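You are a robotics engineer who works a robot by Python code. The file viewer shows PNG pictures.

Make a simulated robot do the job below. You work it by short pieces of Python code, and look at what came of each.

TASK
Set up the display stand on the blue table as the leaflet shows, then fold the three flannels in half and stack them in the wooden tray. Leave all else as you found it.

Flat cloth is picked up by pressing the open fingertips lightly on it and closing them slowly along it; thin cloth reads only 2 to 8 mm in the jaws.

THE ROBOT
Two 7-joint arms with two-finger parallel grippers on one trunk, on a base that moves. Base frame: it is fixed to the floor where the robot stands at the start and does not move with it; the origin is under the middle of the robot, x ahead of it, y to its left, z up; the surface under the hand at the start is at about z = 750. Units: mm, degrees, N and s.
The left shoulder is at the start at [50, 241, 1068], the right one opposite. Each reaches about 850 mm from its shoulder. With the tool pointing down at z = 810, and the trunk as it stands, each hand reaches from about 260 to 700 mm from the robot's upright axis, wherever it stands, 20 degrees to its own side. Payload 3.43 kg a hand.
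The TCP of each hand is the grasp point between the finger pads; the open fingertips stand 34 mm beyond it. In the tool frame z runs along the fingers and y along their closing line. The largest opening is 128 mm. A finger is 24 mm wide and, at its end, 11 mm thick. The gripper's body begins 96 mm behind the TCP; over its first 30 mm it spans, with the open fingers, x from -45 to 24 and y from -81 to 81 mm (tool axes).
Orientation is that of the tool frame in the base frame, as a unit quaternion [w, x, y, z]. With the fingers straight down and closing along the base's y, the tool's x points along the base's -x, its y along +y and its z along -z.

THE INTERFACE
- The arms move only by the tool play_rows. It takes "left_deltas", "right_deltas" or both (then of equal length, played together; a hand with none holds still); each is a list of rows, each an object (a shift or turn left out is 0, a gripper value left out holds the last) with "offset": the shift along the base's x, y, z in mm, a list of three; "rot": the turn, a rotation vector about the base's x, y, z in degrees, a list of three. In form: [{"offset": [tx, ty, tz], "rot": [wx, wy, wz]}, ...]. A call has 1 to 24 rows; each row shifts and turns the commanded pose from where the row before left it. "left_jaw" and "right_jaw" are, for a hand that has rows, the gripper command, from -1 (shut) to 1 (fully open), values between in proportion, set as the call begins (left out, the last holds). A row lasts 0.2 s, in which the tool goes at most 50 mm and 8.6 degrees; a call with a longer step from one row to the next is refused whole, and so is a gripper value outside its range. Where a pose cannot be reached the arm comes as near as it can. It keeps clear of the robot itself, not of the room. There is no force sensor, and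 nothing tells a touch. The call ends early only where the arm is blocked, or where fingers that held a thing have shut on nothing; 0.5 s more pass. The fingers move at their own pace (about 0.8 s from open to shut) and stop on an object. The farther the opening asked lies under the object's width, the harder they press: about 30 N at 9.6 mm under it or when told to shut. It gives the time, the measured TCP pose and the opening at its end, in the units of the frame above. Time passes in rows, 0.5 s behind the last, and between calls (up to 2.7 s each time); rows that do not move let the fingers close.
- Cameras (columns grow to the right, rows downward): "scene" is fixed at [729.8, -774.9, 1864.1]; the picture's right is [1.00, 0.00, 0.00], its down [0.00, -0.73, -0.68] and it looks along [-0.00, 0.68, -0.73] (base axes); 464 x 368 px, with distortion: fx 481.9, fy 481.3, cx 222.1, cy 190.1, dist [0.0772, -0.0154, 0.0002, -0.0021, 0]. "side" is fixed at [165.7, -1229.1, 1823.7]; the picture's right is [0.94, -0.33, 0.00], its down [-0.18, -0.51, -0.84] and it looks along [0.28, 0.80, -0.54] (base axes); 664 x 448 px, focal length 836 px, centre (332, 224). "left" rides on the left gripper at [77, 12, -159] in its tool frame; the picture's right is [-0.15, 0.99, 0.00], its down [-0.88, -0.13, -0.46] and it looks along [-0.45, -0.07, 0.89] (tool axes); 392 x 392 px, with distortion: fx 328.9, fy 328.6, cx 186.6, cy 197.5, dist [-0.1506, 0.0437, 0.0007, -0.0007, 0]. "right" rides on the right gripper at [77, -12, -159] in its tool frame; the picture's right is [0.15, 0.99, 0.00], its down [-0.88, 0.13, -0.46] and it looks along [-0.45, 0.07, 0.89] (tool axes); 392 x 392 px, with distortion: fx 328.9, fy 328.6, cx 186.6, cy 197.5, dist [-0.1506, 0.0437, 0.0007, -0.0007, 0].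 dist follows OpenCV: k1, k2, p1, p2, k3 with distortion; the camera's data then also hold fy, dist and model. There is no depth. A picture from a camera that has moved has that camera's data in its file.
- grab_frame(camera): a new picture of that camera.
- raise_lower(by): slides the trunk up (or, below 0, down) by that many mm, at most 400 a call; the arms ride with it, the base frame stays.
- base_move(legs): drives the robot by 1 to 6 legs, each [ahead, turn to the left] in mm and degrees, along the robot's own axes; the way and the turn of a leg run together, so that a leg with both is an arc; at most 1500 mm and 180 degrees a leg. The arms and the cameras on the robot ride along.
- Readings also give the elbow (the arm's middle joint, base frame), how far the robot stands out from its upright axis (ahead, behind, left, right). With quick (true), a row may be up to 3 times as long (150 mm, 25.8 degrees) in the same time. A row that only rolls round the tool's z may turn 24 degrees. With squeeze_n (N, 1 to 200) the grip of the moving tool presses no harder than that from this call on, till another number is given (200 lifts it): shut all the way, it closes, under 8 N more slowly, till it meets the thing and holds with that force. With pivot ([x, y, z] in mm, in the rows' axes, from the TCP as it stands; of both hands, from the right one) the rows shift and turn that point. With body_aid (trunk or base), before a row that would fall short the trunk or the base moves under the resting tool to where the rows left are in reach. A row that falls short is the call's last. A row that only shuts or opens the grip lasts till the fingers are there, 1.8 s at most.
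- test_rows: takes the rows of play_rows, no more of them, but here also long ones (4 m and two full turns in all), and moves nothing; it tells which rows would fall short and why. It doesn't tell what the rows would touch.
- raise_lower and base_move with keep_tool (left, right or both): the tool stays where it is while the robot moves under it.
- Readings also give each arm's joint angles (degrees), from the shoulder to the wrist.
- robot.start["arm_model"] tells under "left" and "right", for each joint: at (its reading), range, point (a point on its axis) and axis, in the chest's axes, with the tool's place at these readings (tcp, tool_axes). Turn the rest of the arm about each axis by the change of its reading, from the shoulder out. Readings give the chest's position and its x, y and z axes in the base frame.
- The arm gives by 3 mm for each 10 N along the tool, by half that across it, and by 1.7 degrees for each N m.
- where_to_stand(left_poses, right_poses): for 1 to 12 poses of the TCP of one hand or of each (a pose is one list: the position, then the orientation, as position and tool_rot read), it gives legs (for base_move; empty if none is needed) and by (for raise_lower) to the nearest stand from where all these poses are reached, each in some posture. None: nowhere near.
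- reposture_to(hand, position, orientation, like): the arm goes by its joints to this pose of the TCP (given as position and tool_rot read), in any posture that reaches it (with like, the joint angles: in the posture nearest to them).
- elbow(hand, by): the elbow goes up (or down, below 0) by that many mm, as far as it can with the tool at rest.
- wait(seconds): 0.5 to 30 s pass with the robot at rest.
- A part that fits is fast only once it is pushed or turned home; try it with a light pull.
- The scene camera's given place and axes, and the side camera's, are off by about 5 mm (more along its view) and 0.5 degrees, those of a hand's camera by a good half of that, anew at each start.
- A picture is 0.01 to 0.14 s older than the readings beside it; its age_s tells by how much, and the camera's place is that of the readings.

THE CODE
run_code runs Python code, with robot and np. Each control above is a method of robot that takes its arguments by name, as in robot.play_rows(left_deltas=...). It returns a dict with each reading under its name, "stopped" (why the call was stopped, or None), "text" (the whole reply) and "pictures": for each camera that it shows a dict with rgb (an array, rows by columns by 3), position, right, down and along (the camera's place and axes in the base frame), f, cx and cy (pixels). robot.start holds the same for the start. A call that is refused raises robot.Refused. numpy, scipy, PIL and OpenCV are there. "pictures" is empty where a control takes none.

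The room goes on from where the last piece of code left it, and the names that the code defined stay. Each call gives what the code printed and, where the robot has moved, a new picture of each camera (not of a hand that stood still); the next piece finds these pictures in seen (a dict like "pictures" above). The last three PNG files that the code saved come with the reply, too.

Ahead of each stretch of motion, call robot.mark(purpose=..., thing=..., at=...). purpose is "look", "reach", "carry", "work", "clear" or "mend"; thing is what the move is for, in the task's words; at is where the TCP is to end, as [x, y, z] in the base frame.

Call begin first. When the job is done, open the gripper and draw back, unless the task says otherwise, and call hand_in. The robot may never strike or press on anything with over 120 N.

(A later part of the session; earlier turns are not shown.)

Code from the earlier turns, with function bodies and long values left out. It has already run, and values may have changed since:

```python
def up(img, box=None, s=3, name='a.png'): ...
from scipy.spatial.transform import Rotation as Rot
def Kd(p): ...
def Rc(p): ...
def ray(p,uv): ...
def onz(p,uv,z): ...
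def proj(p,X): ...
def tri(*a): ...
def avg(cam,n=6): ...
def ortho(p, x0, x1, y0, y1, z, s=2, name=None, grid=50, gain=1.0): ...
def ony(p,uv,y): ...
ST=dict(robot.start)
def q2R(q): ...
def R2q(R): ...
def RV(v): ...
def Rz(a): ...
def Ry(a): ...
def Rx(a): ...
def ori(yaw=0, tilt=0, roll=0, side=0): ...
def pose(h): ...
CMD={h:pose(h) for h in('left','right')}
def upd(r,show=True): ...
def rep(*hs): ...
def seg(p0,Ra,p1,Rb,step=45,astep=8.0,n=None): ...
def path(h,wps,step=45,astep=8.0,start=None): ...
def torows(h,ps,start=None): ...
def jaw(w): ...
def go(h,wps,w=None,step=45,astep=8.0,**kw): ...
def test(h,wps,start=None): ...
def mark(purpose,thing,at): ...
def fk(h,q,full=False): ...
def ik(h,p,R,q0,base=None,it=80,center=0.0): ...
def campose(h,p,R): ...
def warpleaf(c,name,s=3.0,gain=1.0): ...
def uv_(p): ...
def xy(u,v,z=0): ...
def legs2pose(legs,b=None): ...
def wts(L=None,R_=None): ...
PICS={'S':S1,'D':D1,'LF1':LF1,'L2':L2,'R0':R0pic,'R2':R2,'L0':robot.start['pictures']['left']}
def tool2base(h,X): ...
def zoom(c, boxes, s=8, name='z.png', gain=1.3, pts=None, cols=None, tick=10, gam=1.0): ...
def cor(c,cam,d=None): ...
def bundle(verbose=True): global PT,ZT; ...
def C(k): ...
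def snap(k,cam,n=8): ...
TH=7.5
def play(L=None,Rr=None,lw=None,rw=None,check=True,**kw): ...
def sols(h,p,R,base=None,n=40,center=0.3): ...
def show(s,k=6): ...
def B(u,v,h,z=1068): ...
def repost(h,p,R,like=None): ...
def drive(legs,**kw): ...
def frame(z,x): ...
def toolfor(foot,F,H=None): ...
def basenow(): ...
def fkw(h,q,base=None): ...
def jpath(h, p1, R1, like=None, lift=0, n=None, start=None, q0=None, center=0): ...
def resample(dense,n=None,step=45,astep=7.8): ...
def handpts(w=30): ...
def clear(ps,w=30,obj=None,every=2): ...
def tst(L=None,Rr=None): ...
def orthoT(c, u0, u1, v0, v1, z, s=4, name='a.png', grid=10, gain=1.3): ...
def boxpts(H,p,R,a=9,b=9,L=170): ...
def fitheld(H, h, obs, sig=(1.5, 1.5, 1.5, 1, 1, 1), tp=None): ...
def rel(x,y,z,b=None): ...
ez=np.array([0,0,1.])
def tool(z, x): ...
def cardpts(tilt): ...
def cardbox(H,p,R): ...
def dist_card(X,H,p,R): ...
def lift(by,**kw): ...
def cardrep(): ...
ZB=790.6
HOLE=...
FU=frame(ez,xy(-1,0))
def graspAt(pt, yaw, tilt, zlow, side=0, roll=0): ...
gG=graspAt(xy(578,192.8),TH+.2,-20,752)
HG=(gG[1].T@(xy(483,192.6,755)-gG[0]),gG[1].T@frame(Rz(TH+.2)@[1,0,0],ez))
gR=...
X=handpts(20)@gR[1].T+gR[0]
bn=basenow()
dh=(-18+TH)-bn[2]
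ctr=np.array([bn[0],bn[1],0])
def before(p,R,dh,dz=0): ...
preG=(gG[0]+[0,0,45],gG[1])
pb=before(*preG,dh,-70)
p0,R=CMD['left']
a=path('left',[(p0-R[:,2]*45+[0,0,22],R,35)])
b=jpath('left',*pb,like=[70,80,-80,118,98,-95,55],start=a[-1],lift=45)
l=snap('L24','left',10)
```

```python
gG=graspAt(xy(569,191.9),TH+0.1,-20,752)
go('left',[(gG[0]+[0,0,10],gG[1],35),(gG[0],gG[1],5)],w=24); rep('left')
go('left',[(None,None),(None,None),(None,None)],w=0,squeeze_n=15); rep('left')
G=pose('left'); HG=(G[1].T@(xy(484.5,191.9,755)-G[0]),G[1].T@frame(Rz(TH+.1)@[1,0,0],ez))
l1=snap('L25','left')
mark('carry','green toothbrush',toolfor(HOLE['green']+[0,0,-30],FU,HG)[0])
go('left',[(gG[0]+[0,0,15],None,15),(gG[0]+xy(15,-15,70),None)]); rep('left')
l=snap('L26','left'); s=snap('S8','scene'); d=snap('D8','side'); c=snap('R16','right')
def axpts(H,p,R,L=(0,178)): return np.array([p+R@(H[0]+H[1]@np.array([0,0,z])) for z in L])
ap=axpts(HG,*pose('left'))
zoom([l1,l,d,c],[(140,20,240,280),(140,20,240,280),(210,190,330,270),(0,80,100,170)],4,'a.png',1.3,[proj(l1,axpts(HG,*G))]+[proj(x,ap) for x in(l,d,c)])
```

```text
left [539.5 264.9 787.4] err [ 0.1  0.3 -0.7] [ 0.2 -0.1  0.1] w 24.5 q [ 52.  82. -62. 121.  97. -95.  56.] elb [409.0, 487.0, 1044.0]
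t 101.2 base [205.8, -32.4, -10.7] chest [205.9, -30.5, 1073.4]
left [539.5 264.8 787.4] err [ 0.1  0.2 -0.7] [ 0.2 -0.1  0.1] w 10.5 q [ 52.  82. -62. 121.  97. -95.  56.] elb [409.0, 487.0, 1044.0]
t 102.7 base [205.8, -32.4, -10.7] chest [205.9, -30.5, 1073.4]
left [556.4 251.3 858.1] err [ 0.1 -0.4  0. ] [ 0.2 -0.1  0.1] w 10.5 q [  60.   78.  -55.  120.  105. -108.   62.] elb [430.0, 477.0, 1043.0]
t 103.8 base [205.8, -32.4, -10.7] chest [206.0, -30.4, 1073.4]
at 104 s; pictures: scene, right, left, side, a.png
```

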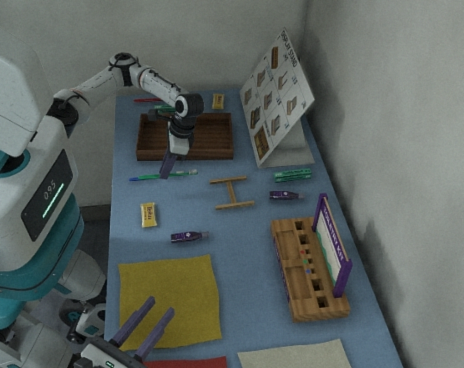

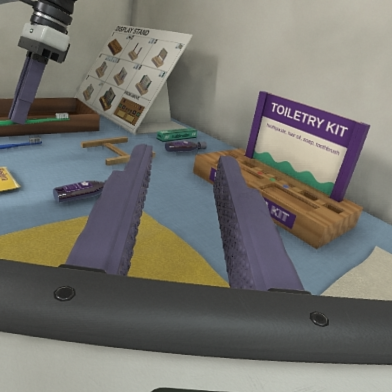

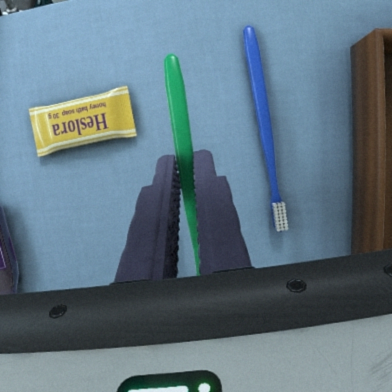

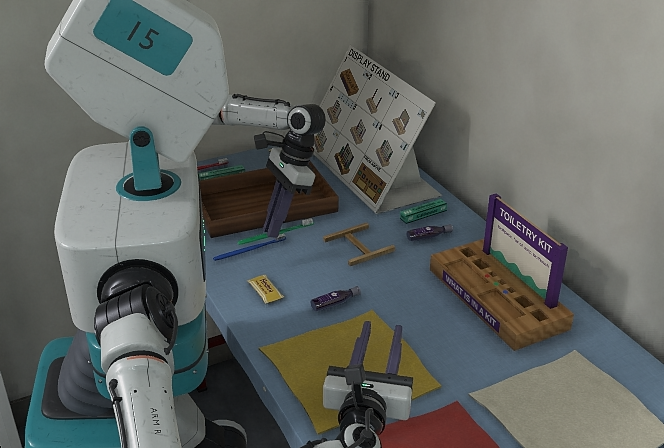

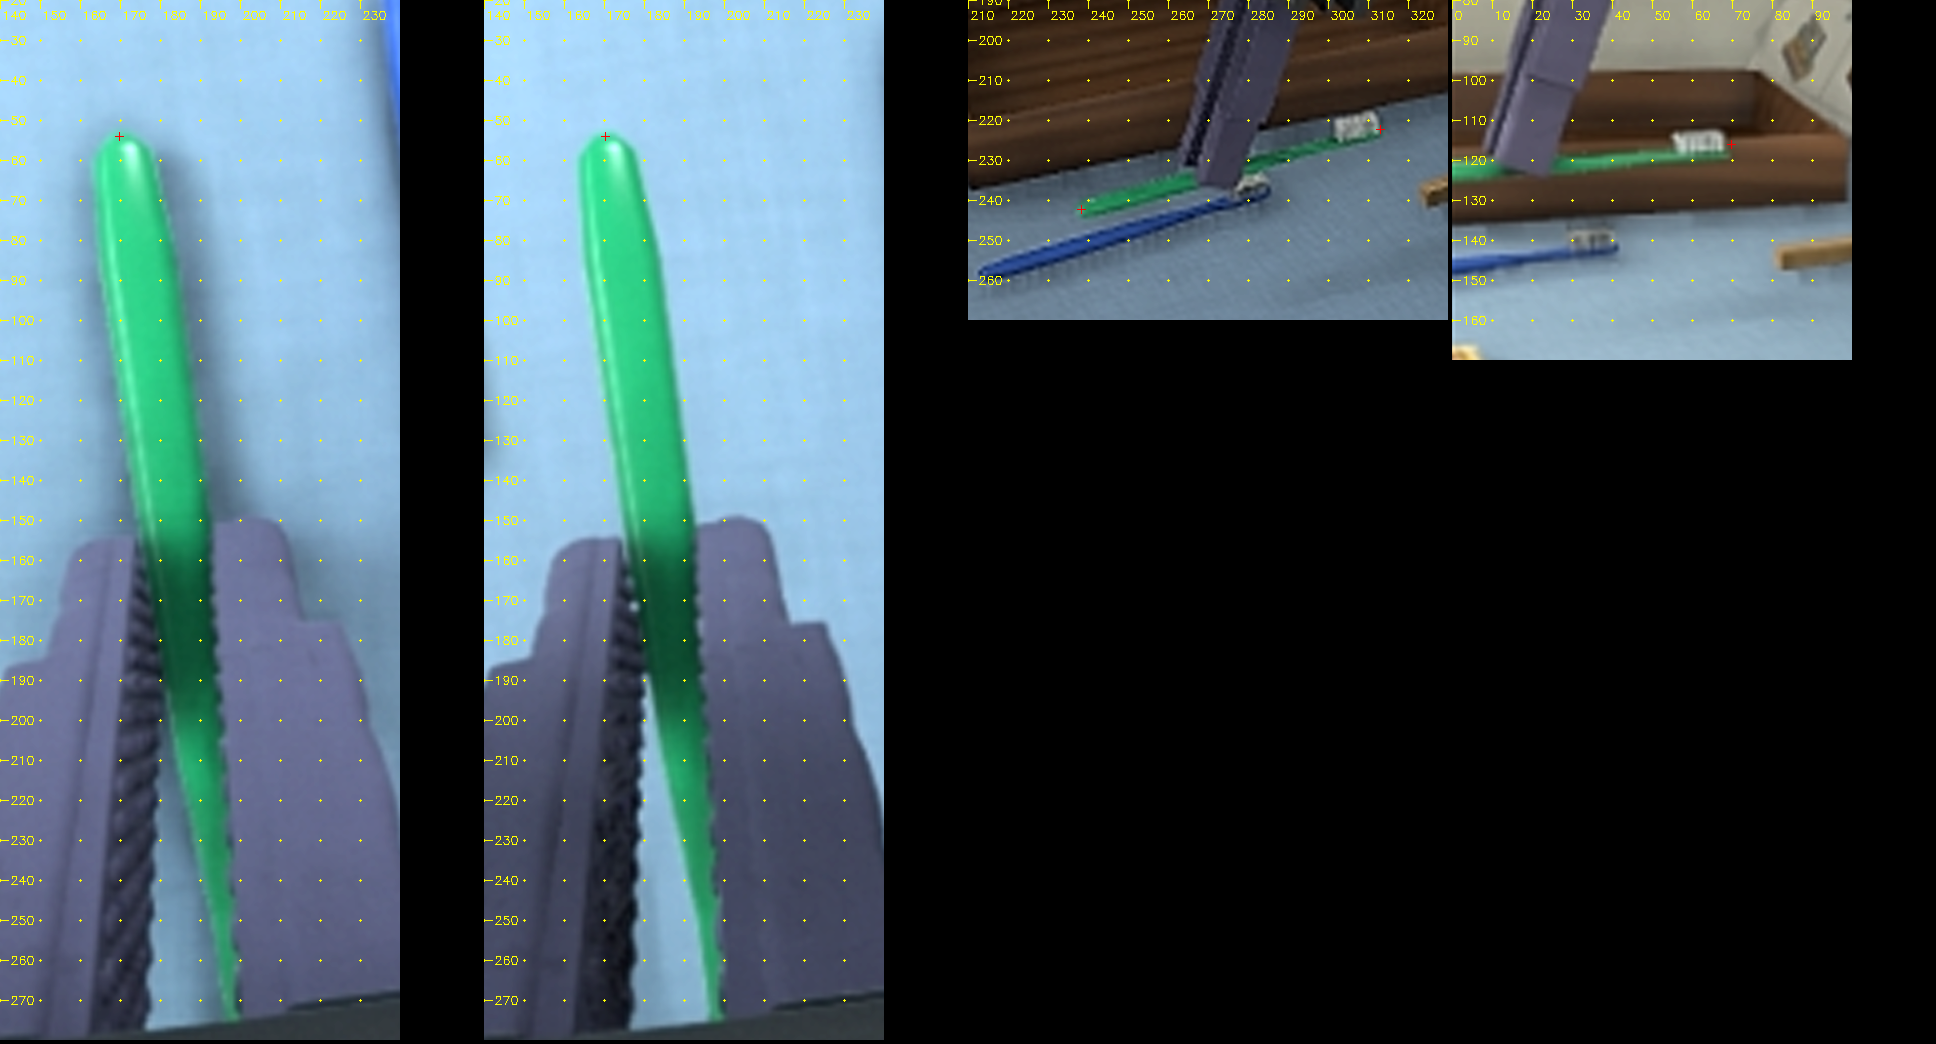

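```python
p,R=toolfor(HOLE['green']+[0,0,6],FU,HG)
p1=p+xy(-12,0,12)
ps=jpath('left',p1,R,[68,10,-78,70,-5,-76,85],lift=15)
ps+=path('left',[(p,R,10)],start=ps[-1])
clear(ps,11,[HG[0],HG[0]+HG[1][:,2]*178])
assert min((handpts(11)@R_.T+p_)[:,2].min() for p_,R_ in ps)>790
play(ps); rep('left')
l=snap('L27','left'); s=snap('S8','scene'); d=snap('D8','side'); c=snap('R16','right')
def holepts(k,a,b): return np.array([HOLE[k]+xy(x,y) for x in(-a,a) for y in(-b,b)])
def chk(k,a,b,H,cams,s_=10,r=22,h='left',name='a.png'):
    ap=np.r_[axpts(H,*pose(h),L=(0,)),holepts(k,a,b)]; uv=[proj(x,ap) for x in cams]
    zoom(cams,[(u[0,0]-r,u[0,1]-r*1.6,u[0,0]+r,u[0,1]+r) for u in uv],s_,name,1.5,uv)
    t=ap[0]-HOLE[k]; print('foot - hole',uv_(t).round(1),round(t[2],1))
chk('green',6.2,8,HG,[l,c,s,d])
```

```text
ik [ 68.  17. -76.  82.  -2. -82.  83.] err 0.0 marg 33
 0 tcp uv [621. 163.] z 843 | hand zmin 808 umax 742 v 79..244 | obj [[540.0, 161.0, 803.0], [717.0, 167.0, 821.0]]
 2 tcp uv [696. 130.] z 821 | hand zmin 787 umax 757 v 40..209 | obj [[626.0, 126.0, 763.0], [794.0, 139.0, 821.0]]
 4 tcp uv [767.  88.] z 810 | hand zmin 775 umax 801 v -7..164 | obj [[713.0, 85.0, 737.0], [862.0, 99.0, 833.0]]
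 6 tcp uv [828.  36.] z 812 | hand zmin 777 umax 855 v -61..109 | obj [[795.0, 36.0, 728.0], [914.0, 47.0, 859.0]]
 8 tcp uv [873. -22.] z 828 | hand zmin 796 umax 904 v -118..50 | obj [[862.0, -21.0, 739.0], [945.0, -15.0, 896.0]]
10 tcp uv [900. -87.] z 856 | hand zmin 828 umax 934 v -177..-11 | obj [[911.0, -85.0, 766.0], [953.0, -83.0, 939.0]]
12 tcp uv [ 907. -155.] z 893 | hand zmin 846 umax 941 v -236..-74 | obj [[939.0, -155.0, 809.0], [939.0, -155.0, 987.0]]
14 tcp uv [ 919. -155.] z 881 | hand zmin 834 umax 953 v -236..-74 | obj [[951.0, -155.0, 797.0], [951.0, -155.0, 975.0]]
Traceback (most recent call last):
  File "code53", line 7, in <module>
    assert min((handpts(11)@R_.T+p_)[:,2].min() for p_,R_ in ps)>790
           ^^^^^^^^^^^^^^^^^^^^^^^^^^^^^^^^^^^^^^^^^^^^^^^^^^^^^^^^^
AssertionError
at 104 s; pictures: none, as the robot has not moved
```

```python
def arc(h,p1,R1,lift=0,start=None,bulge=None,n=None,rs=(0,1)):
    p0,Ra=start or CMD[h]; rv=Rot.from_matrix(R1@Ra.T).as_rotvec(); dense=[]
    for s in np.linspace(0,1,101):
        P=p0+(np.array(p1)-p0)*s+np.sin(np.pi*s)*(np.array([0,0,lift])+(0 if bulge is None else np.array(bulge)))
        f=np.clip((s-rs[0])/(rs[1]-rs[0]),0,1)
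        dense.append((P,Rot.from_rotvec(rv*f).as_matrix()@Ra))
    return resample(dense,n)
def lowest(ps,w=20,obj=None):
    P=handpts(w) if obj is None else np.vstack([handpts(w),obj])
    return min((P@R_.T+p_)[:,2].min() for p_,R_ in ps)
ps=arc('left',p1,R,lift=25)
ps+=path('left',[(p,R,10)],start=ps[-1])
ob=[HG[0],HG[0]+HG[1][:,2]*178]
clear(ps,11,ob); assert lowest(ps,11,ob)>794
play(ps); rep('left')
l=snap('L27','left'); s=snap('S8','scene'); d=snap('D8','side'); c=snap('R16','right')
def holepts(k,a,b): return np.array([HOLE[k]+xy(x,y) for x in(-a,a) for y in(-b,b)])
def chk(k,a,b,H,cams,s_=10,r=22,h='left',name='a.png'):
    ap=np.r_[axpts(H,*pose(h),L=(0,)),holepts(k,a,b)]; uv=[proj(x,ap) for x in cams]
    zoom(cams,[(u[0,0]-r,u[0,1]-r*1.3,u[0,0]+r,u[0,1]+r*1.3) for u in uv],s_,name,1.5,uv)
    t=ap[0]-HOLE[k]; print('foot - hole',uv_(t).round(1),round(t[2],1))
chk('green',6.2,8,HG,[l,c,s,d])
```

```text
0 tcp uv [611. 149.] z 867 | hand zmin 832 umax 725 v 68..230 | obj [[531.0, 149.0, 824.0], [708.0, 149.0, 847.0]]
 2 tcp uv [665.  94.] z 884 | hand zmin 851 umax 711 v 12..174 | obj [[599.0, 94.0, 822.0], [763.0, 94.0, 890.0]]
 4 tcp uv [719.  39.] z 896 | hand zmin 861 umax 740 v -42..119 | obj [[671.0, 38.0, 820.0], [812.0, 38.0, 928.0]]
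 6 tcp uv [772. -17.] z 902 | hand zmin 868 umax 800 v -98..64 | obj [[746.0, -17.0, 816.0], [855.0, -17.0, 957.0]]
 8 tcp uv [826. -72.] z 902 | hand zmin 871 umax 858 v -153..8 | obj [[823.0, -72.0, 811.0], [892.0, -72.0, 976.0]]
10 tcp uv [ 880. -128.] z 897 | hand zmin 871 umax 914 v -208..-46 | obj [[901.0, -128.0, 809.0], [924.0, -128.0, 985.0]]
12 tcp uv [ 913. -155.] z 887 | hand zmin 840 umax 947 v -236..-74 | obj [[945.0, -155.0, 803.0], [945.0, -155.0, 981.0]]
13 tcp uv [ 919. -155.] z 881 | hand zmin 834 umax 953 v -236..-74 | obj [[951.0, -155.0, 797.0], [951.0, -155.0, 975.0]]
left [930.6 -33.5 881.4] err [-0.4  0.5 -0.1] [-0.  -0.1 -0.2] w 10.5 q [ 72.  17. -84.  78.   3. -79.  89.] elb [597.0, 215.0, 983.0]
t 107.0 base [205.8, -32.4, -10.7] chest [205.9, -30.4, 1072.8]
foot - hole [-0.2  0.4] 5.9
at 107 s; pictures: scene, right, left, side, a.png
```

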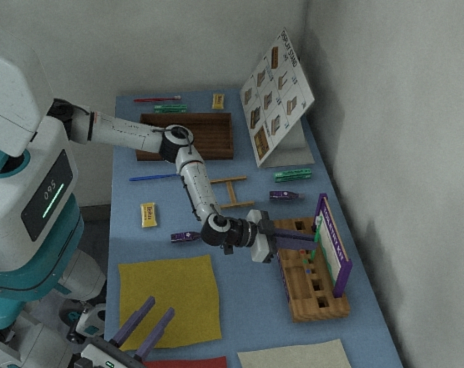

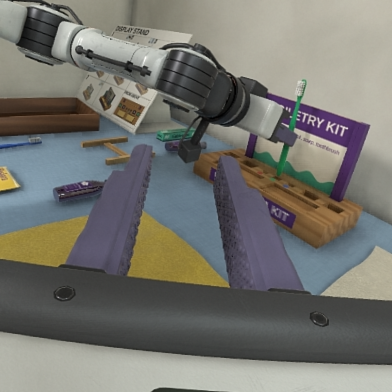

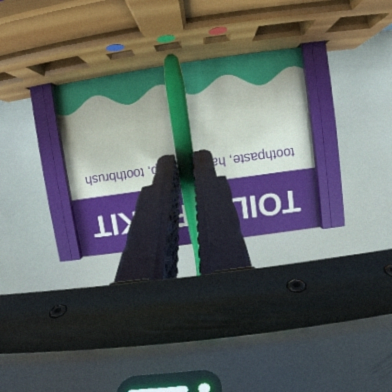

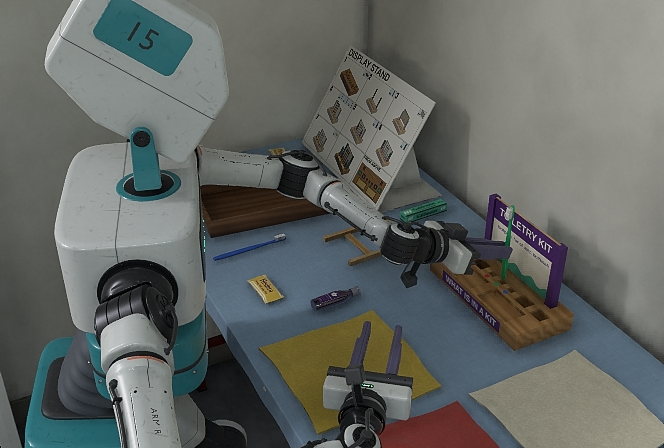

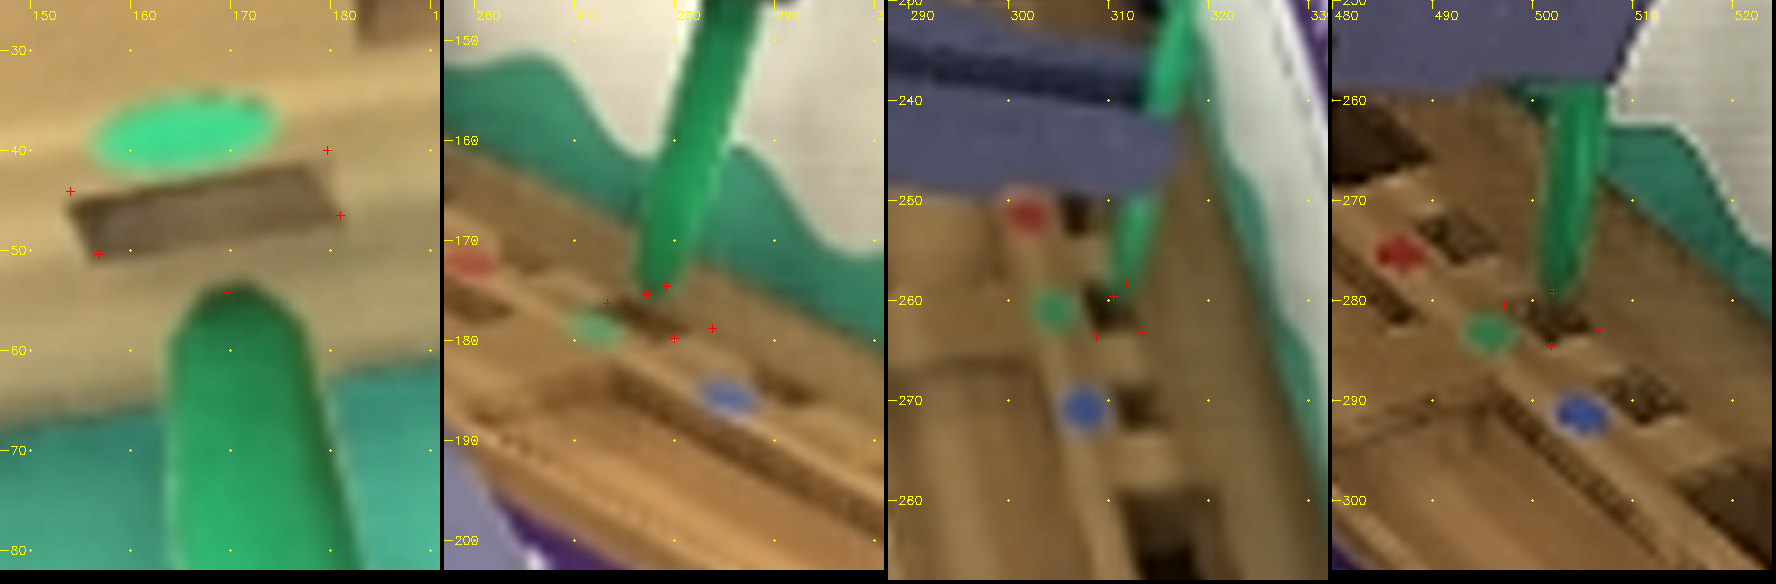

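```python
p,R=CMD['left']; p=p+xy(-1.3,-1.2)
go('left',[(p,R),(p+[0,0,-16],R,6)]); rep('left')
l=snap('L28','left'); s=snap('S8','scene'); d=snap('D8','side'); c=snap('R16','right')
e=pose('left')[0]-CMD['left'][0]
chk('green',6.2,8,HG,[l,c,s,d])
```

```text
left [929.8 -34.6 865.4] err [-0.1  0.8 -0.1] [-0.   0.1 -0.2] w 10.5 q [ 72.  17. -86.  77.   2. -78.  91.] elb [596.0, 213.0, 978.0]
t 108.1 base [205.8, -32.4, -10.7] chest [206.0, -30.5, 1072.8]
foot - hole [-1.4 -0.6] -10.2
at 108 s; pictures: scene, right, left, side, a.png
```

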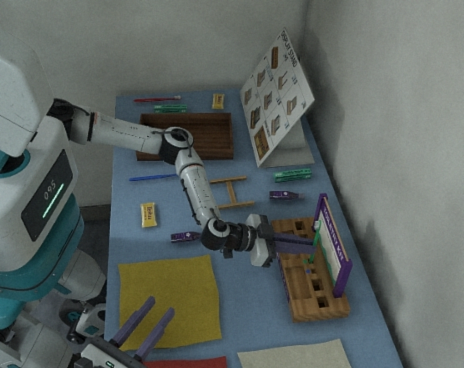

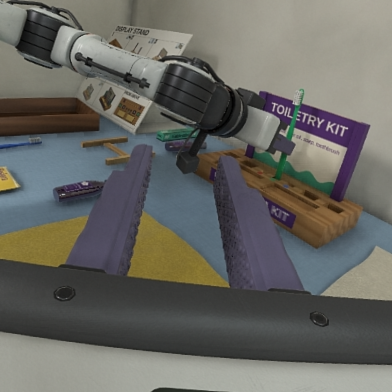

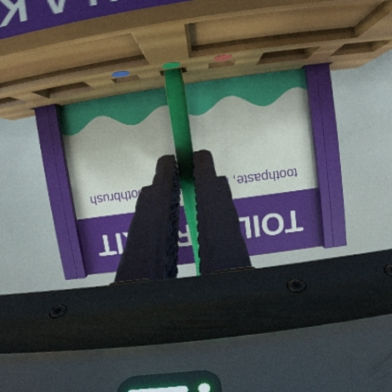

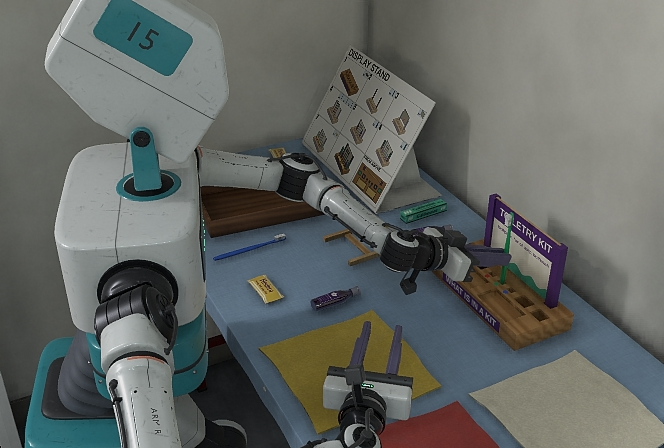

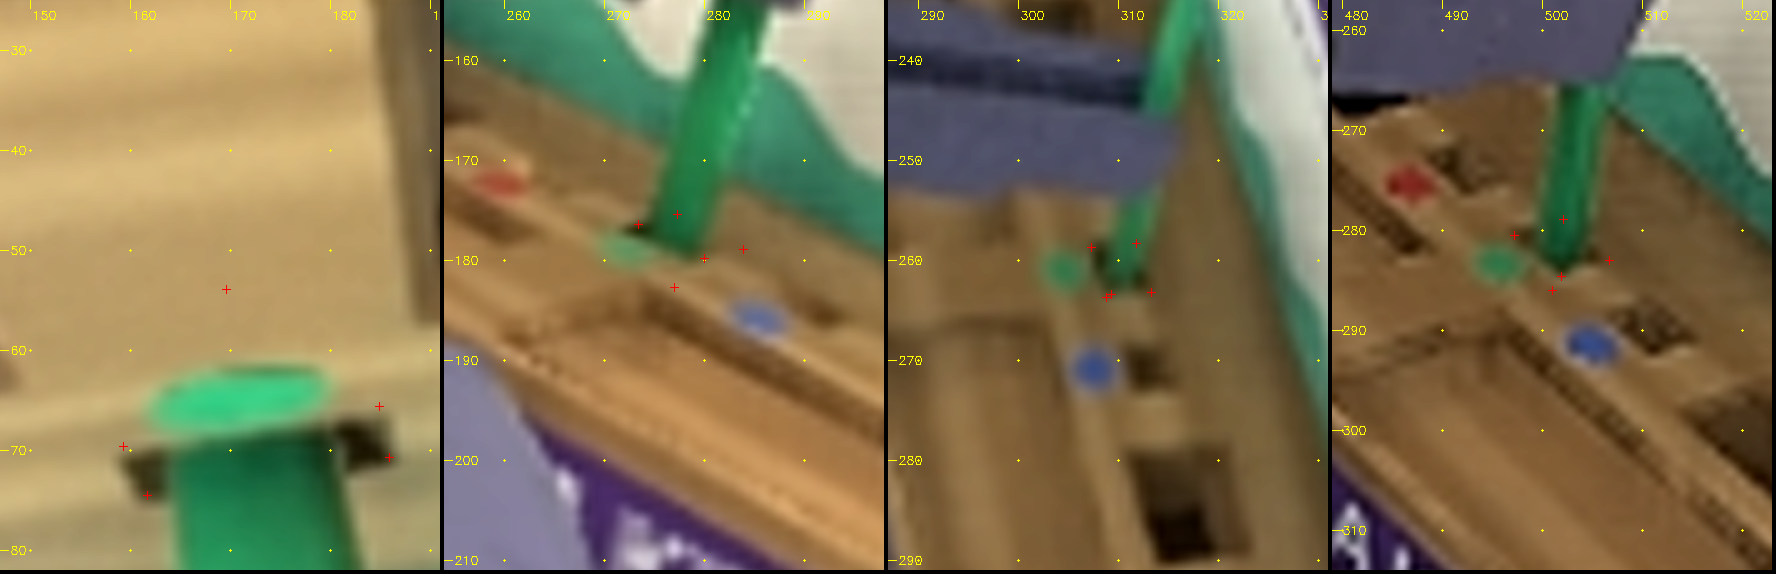

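```python
go('left',[(p+[0,0,-33],R,9),(p+[0,0,-39],R,3)]); rep('left')
print('foot depth',(axpts(HG,*pose('left'))[0]-HOLE['green'])[2])
l=snap('L28','left'); c=snap('R16','right')
zoom([C('L27'),l,c],[(140,40,240,280),(140,40,240,280),(160,60,340,220)],4,'a.png',1.5)
```

```text
left [930.  -34.4 842.5] err [ 0.1  1.  -0. ] [ 0.1  0.1 -0.1] w 10.5 q [ 69.  16. -86.  75.   0. -76.  93.] elb [592.0, 209.0, 967.0]
t 109.2 base [205.8, -32.4, -10.7] chest [205.9, -30.5, 1072.8]
foot depth -33.089726611228116
at 109 s; pictures: scene, left, side
```

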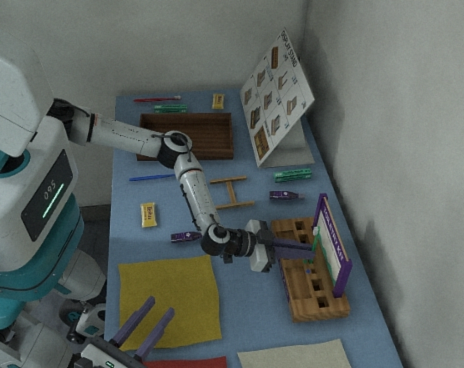

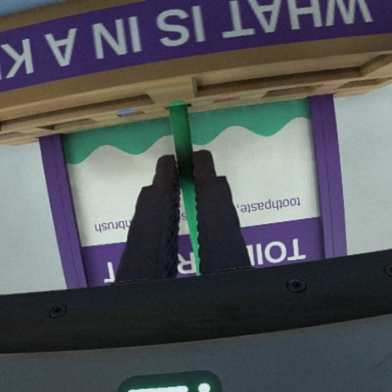

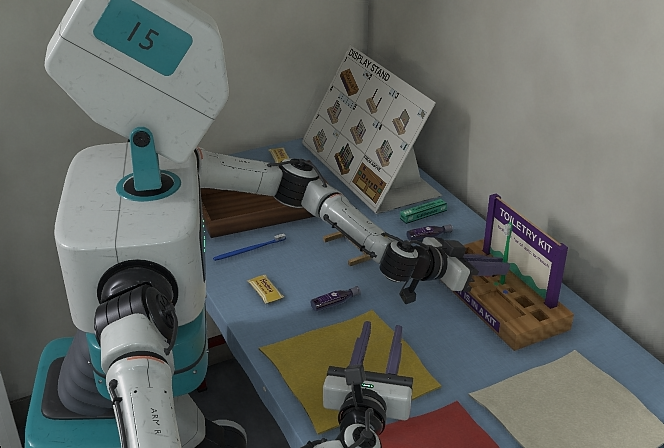

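```python
p0,R=CMD['left']
mark('clear','green toothbrush',p0-R[:,2]*45)
go('left',[(p0,R)],w=24)
gB=graspAt(xy(547,243.3),TH+1.9,-20,752)
a=path('left',[(p0-R[:,2]*45,R,25)])
b=arc('left',gB[0]+[0,0,30],gB[1],lift=35,start=a[-1])
print(lowest(a+b,24)); assert lowest(b,24)>780
mark('reach','blue toothbrush',gB[0])
play(a+b); rep('left')
l=snap('L29','left',10); c=snap('R16','right'); d=snap('D8','side')
orthoT(l,440,660,200,290,754,5,'a.png',10,1.3)
zoom([c,d],[(200,70,380,230),(450,190,580,330)],5,'b.png',1.5)
```

```text
782.9396926207859
left [510.4 312.9 818.1] err [-0.5  0.2  0. ] [ 0.  -0.1  0. ] w 23.4 q [ 50.  96. -60. 125. 103. -93.  49.] elb [352.0, 503.0, 1092.0]
t 113.2 base [205.8, -32.4, -10.7] chest [205.9, -30.5, 1073.7]
at 113 s; pictures: scene, right, left, side, a.png, b.png
```

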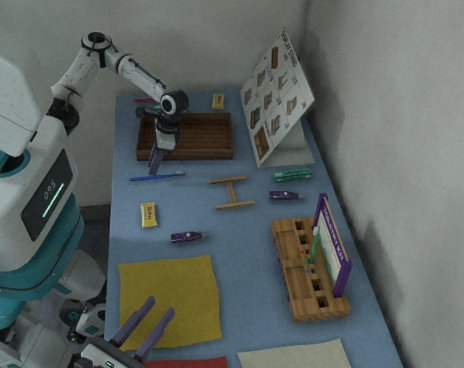

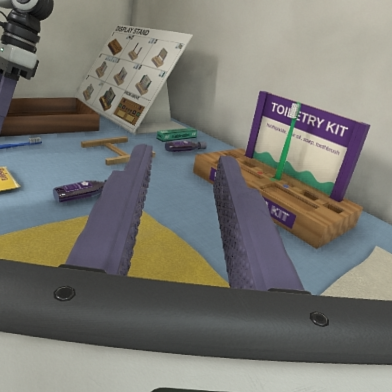

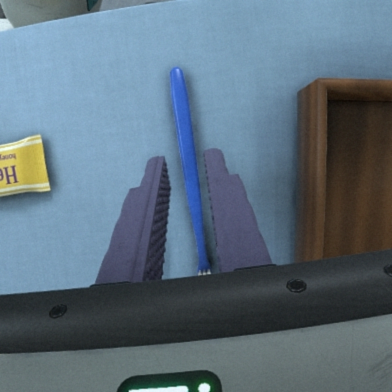

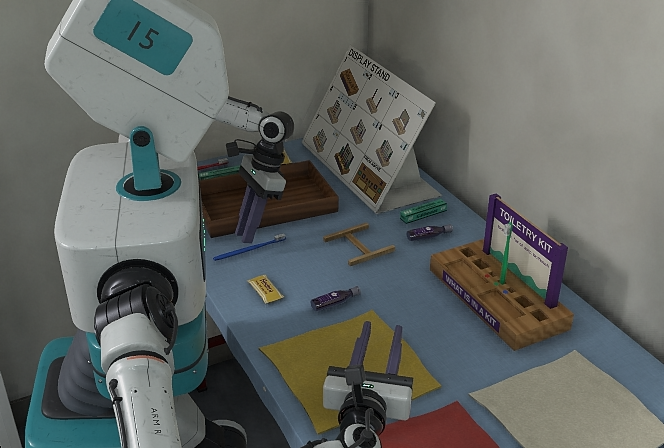

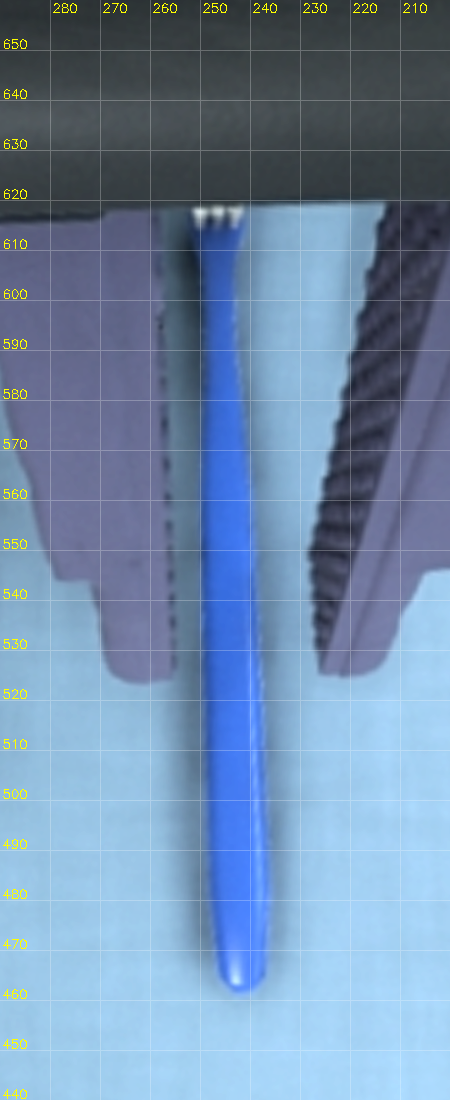

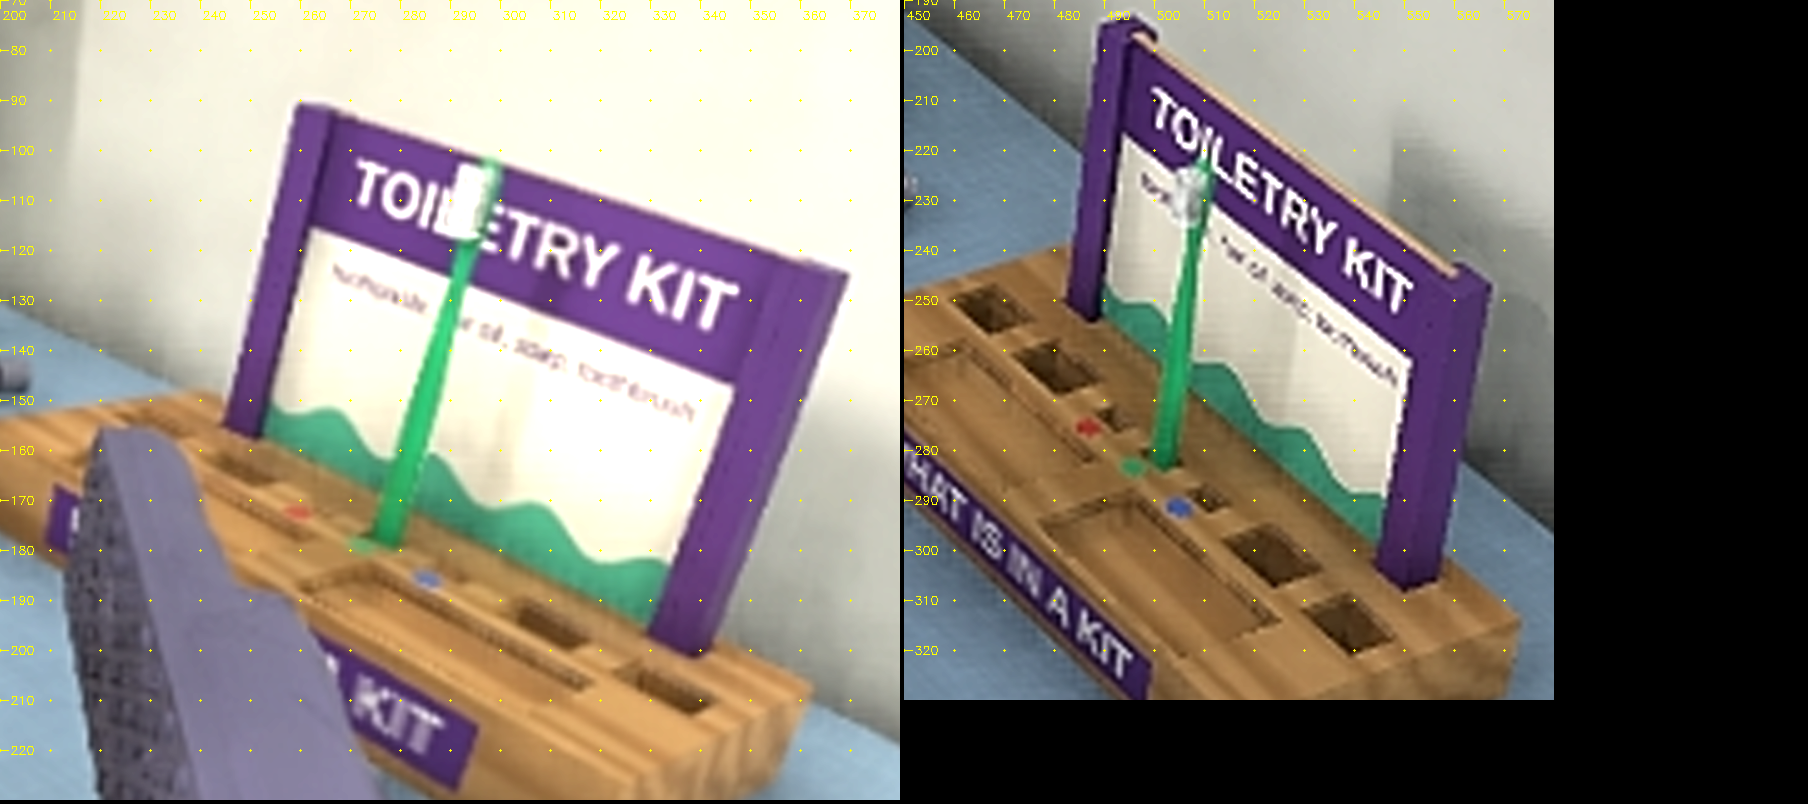

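```python
gB=graspAt(xy(546.2,244.1),TH+1.9,-20,752.3)
go('left',[(gB[0]+[0,0,8],gB[1],25),(gB[0],gB[1],4)]); rep('left')
go('left',[(None,None),(None,None),(None,None)],w=0,squeeze_n=15); rep('left')
assert 8<ST['left_gripper_width']<13
G=pose('left'); HB=(G[1].T@(xy(461.7,241.5,755)-G[0]),G[1].T@frame(Rz(TH+1.9)@[1,0,0],ez)); print(HB[0].round(1),HG[0].round(1))
HB=(np.array([HB[0][0],HG[0][1],HB[0][2]]),HG[1])
p,R=toolfor(HOLE['blue']+xy(-1.3,-1.2,6),FU,HB)
mark('carry','blue toothbrush',p+[0,0,-40])
a=path('left',[(gB[0]+[0,0,15],None,15),(gB[0]+xy(15,-15,60),None)])
b=arc('left',p+xy(-45,0,14),R,lift=28,start=a[-1]); b+=path('left',[(p+xy(-12,0,6),R,33),(p,R,13)],start=b[-1])
ob=[HB[0],HB[0]+HB[1][:,2]*178]; clear(b,11,ob); assert lowest(b,11,ob)>793
play(a+b); rep('left')
l=snap('L30','left'); s=snap('S8','scene'); d=snap('D8','side'); c=snap('R16','right')
chk('blue',6.2,8,HB,[l,c,s,d])
```

```text
left [509.3 313.8 788.1] err [-0.7  0.4 -0.3] [ 0.2 -0.2  0. ] w 23.4 q [ 47.  95. -63. 124.  99. -88.  48.] elb [357.0, 502.0, 1088.0]
t 114.1 base [205.8, -32.4, -10.7] chest [206.0, -30.4, 1073.7]
left [509.3 313.8 788.1] err [-0.7  0.4 -0.3] [ 0.1 -0.2 -0.1] w 10.8 q [ 47.  95. -63. 124.  99. -88.  48.] elb [357.0, 502.0, 1088.0]
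t 115.7 base [205.8, -32.4, -10.7] chest [205.9, -30.5, 1073.7]
[68.1 -0.6 59.6] [68.9 -0.1 59.3]
 0 tcp uv [587. 195.] z 859 | hand zmin 824 umax 701 v 114..278 | obj [[507.0, 192.0, 816.0], [684.0, 198.0, 838.0]]
 2 tcp uv [638. 127.] z 879 | hand zmin 845 umax 685 v 45..209 | obj [[572.0, 125.0, 817.0], [737.0, 129.0, 884.0]]
 4 tcp uv [689.  58.] z 894 | hand zmin 859 umax 710 v -23..139 | obj [[642.0, 56.0, 817.0], [784.0, 60.0, 924.0]]
 6 tcp uv [741. -12.] z 902 | hand zmin 868 umax 769 v -93..69 | obj [[716.0, -13.0, 816.0], [825.0, -11.0, 956.0]]
 8 tcp uv [793. -82.] z 903 | hand zmin 871 umax 825 v -164..-1 | obj [[791.0, -83.0, 813.0], [860.0, -81.0, 977.0]]
10 tcp uv [ 846. -152.] z 898 | hand zmin 872 umax 880 v -233..-71 | obj [[867.0, -153.0, 810.0], [891.0, -152.0, 987.0]]
12 tcp uv [ 888. -187.] z 890 | hand zmin 844 umax 923 v -268..-106 | obj [[921.0, -187.0, 807.0], [921.0, -187.0, 985.0]]
14 tcp uv [ 911. -187.] z 883 | hand zmin 837 umax 945 v -268..-106 | obj [[944.0, -187.0, 800.0], [944.0, -187.0, 978.0]]
15 tcp uv [ 917. -187.] z 880 | hand zmin 834 umax 951 v -268..-106 | obj [[950.0, -187.0, 797.0], [950.0, -187.0, 975.0]]
left [932.6 -66.1 880.9] err [-0.7 -0.  -0. ] [ 0.2 -0.1  0.1] w 10.8 q [ 75.  11. -88.  72.   5. -78.  91.] elb [600.0, 180.0, 993.0]
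t 119.9 base [205.8, -32.4, -10.7] chest [205.9, -30.5, 1073.2]
foot - hole [-1.9 -0.8] 6.0
at 120 s; pictures: scene, right, left, side, a.png
```

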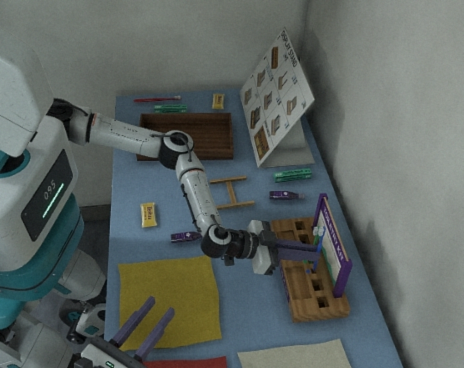

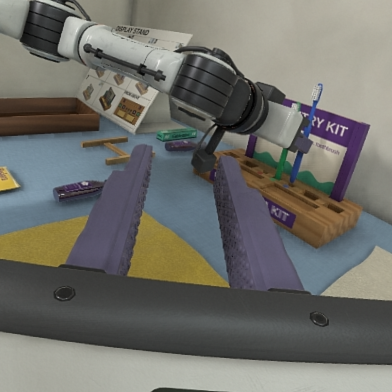

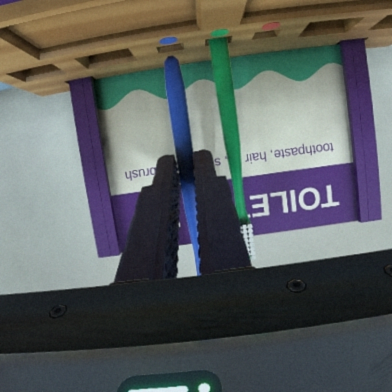

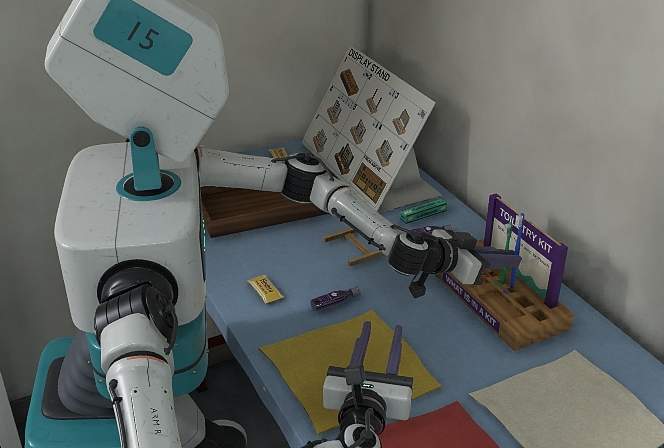

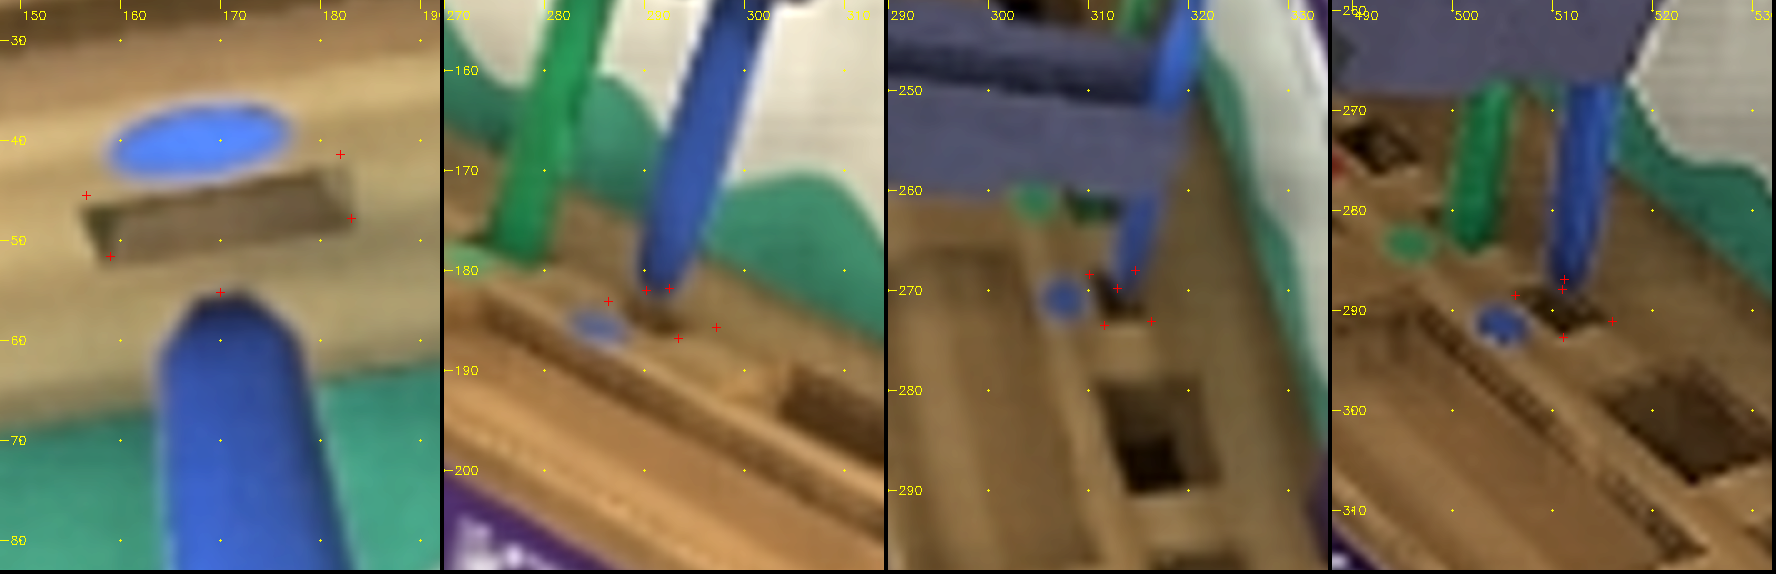

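```python
p,R=CMD['left']; p=p+xy(0.3,-0.3)
go('left',[(p+[0,0,-12],R,6),(p+[0,0,-34],R,11),(p+[0,0,-40],R,3)]); rep('left')
print('foot depth',(axpts(HB,*pose('left'))[0]-HOLE['blue'])[2])
mark('clear','blue toothbrush',CMD['left'][0]-R[:,2]*45)
go('left',[(None,None)],w=21)
# skirting top edge (dark line) seen from several cameras: solve v and z
def linefit(obs):
    A=[];b=[]
    for k,u in obs:
        o,v=ray(C(k),u); o=Rz(-TH)@o; v=Rz(-TH)@v; n=np.array([v[2],-v[1]]); n/=np.linalg.norm(n); A.append(n); b.append(n@o[1:])
    x=np.linalg.lstsq(np.array(A),np.array(b),rcond=None)[0]; print(x.round(1),(np.array(A)@x-b).round(1))
zoom([C('S4'),C('D0') if 'D0' in PICS else C('D')],[(30,190,130,240),(80,340,240,420)],7,'a.png',2.2)
zoom([C('R12'),C('R13'),C('L13')],[(40,100,300,170),(60,100,330,170),(280,100,392,270)],4,'b.png',1.5,cols=1)
```

```text
left [933.2 -66.2 841.4] err [-0.5  0.1  0.5] [ 0.2 -0.1  0.3] w 10.8 q [ 72.  10. -90.  68.   2. -76.  95.] elb [594.0, 174.0, 976.0]
t 121.6 base [205.8, -32.4, -10.7] chest [205.8, -30.5, 1073.4]
foot depth -33.45564567896224
at 123 s; pictures: scene, right, left, side
```

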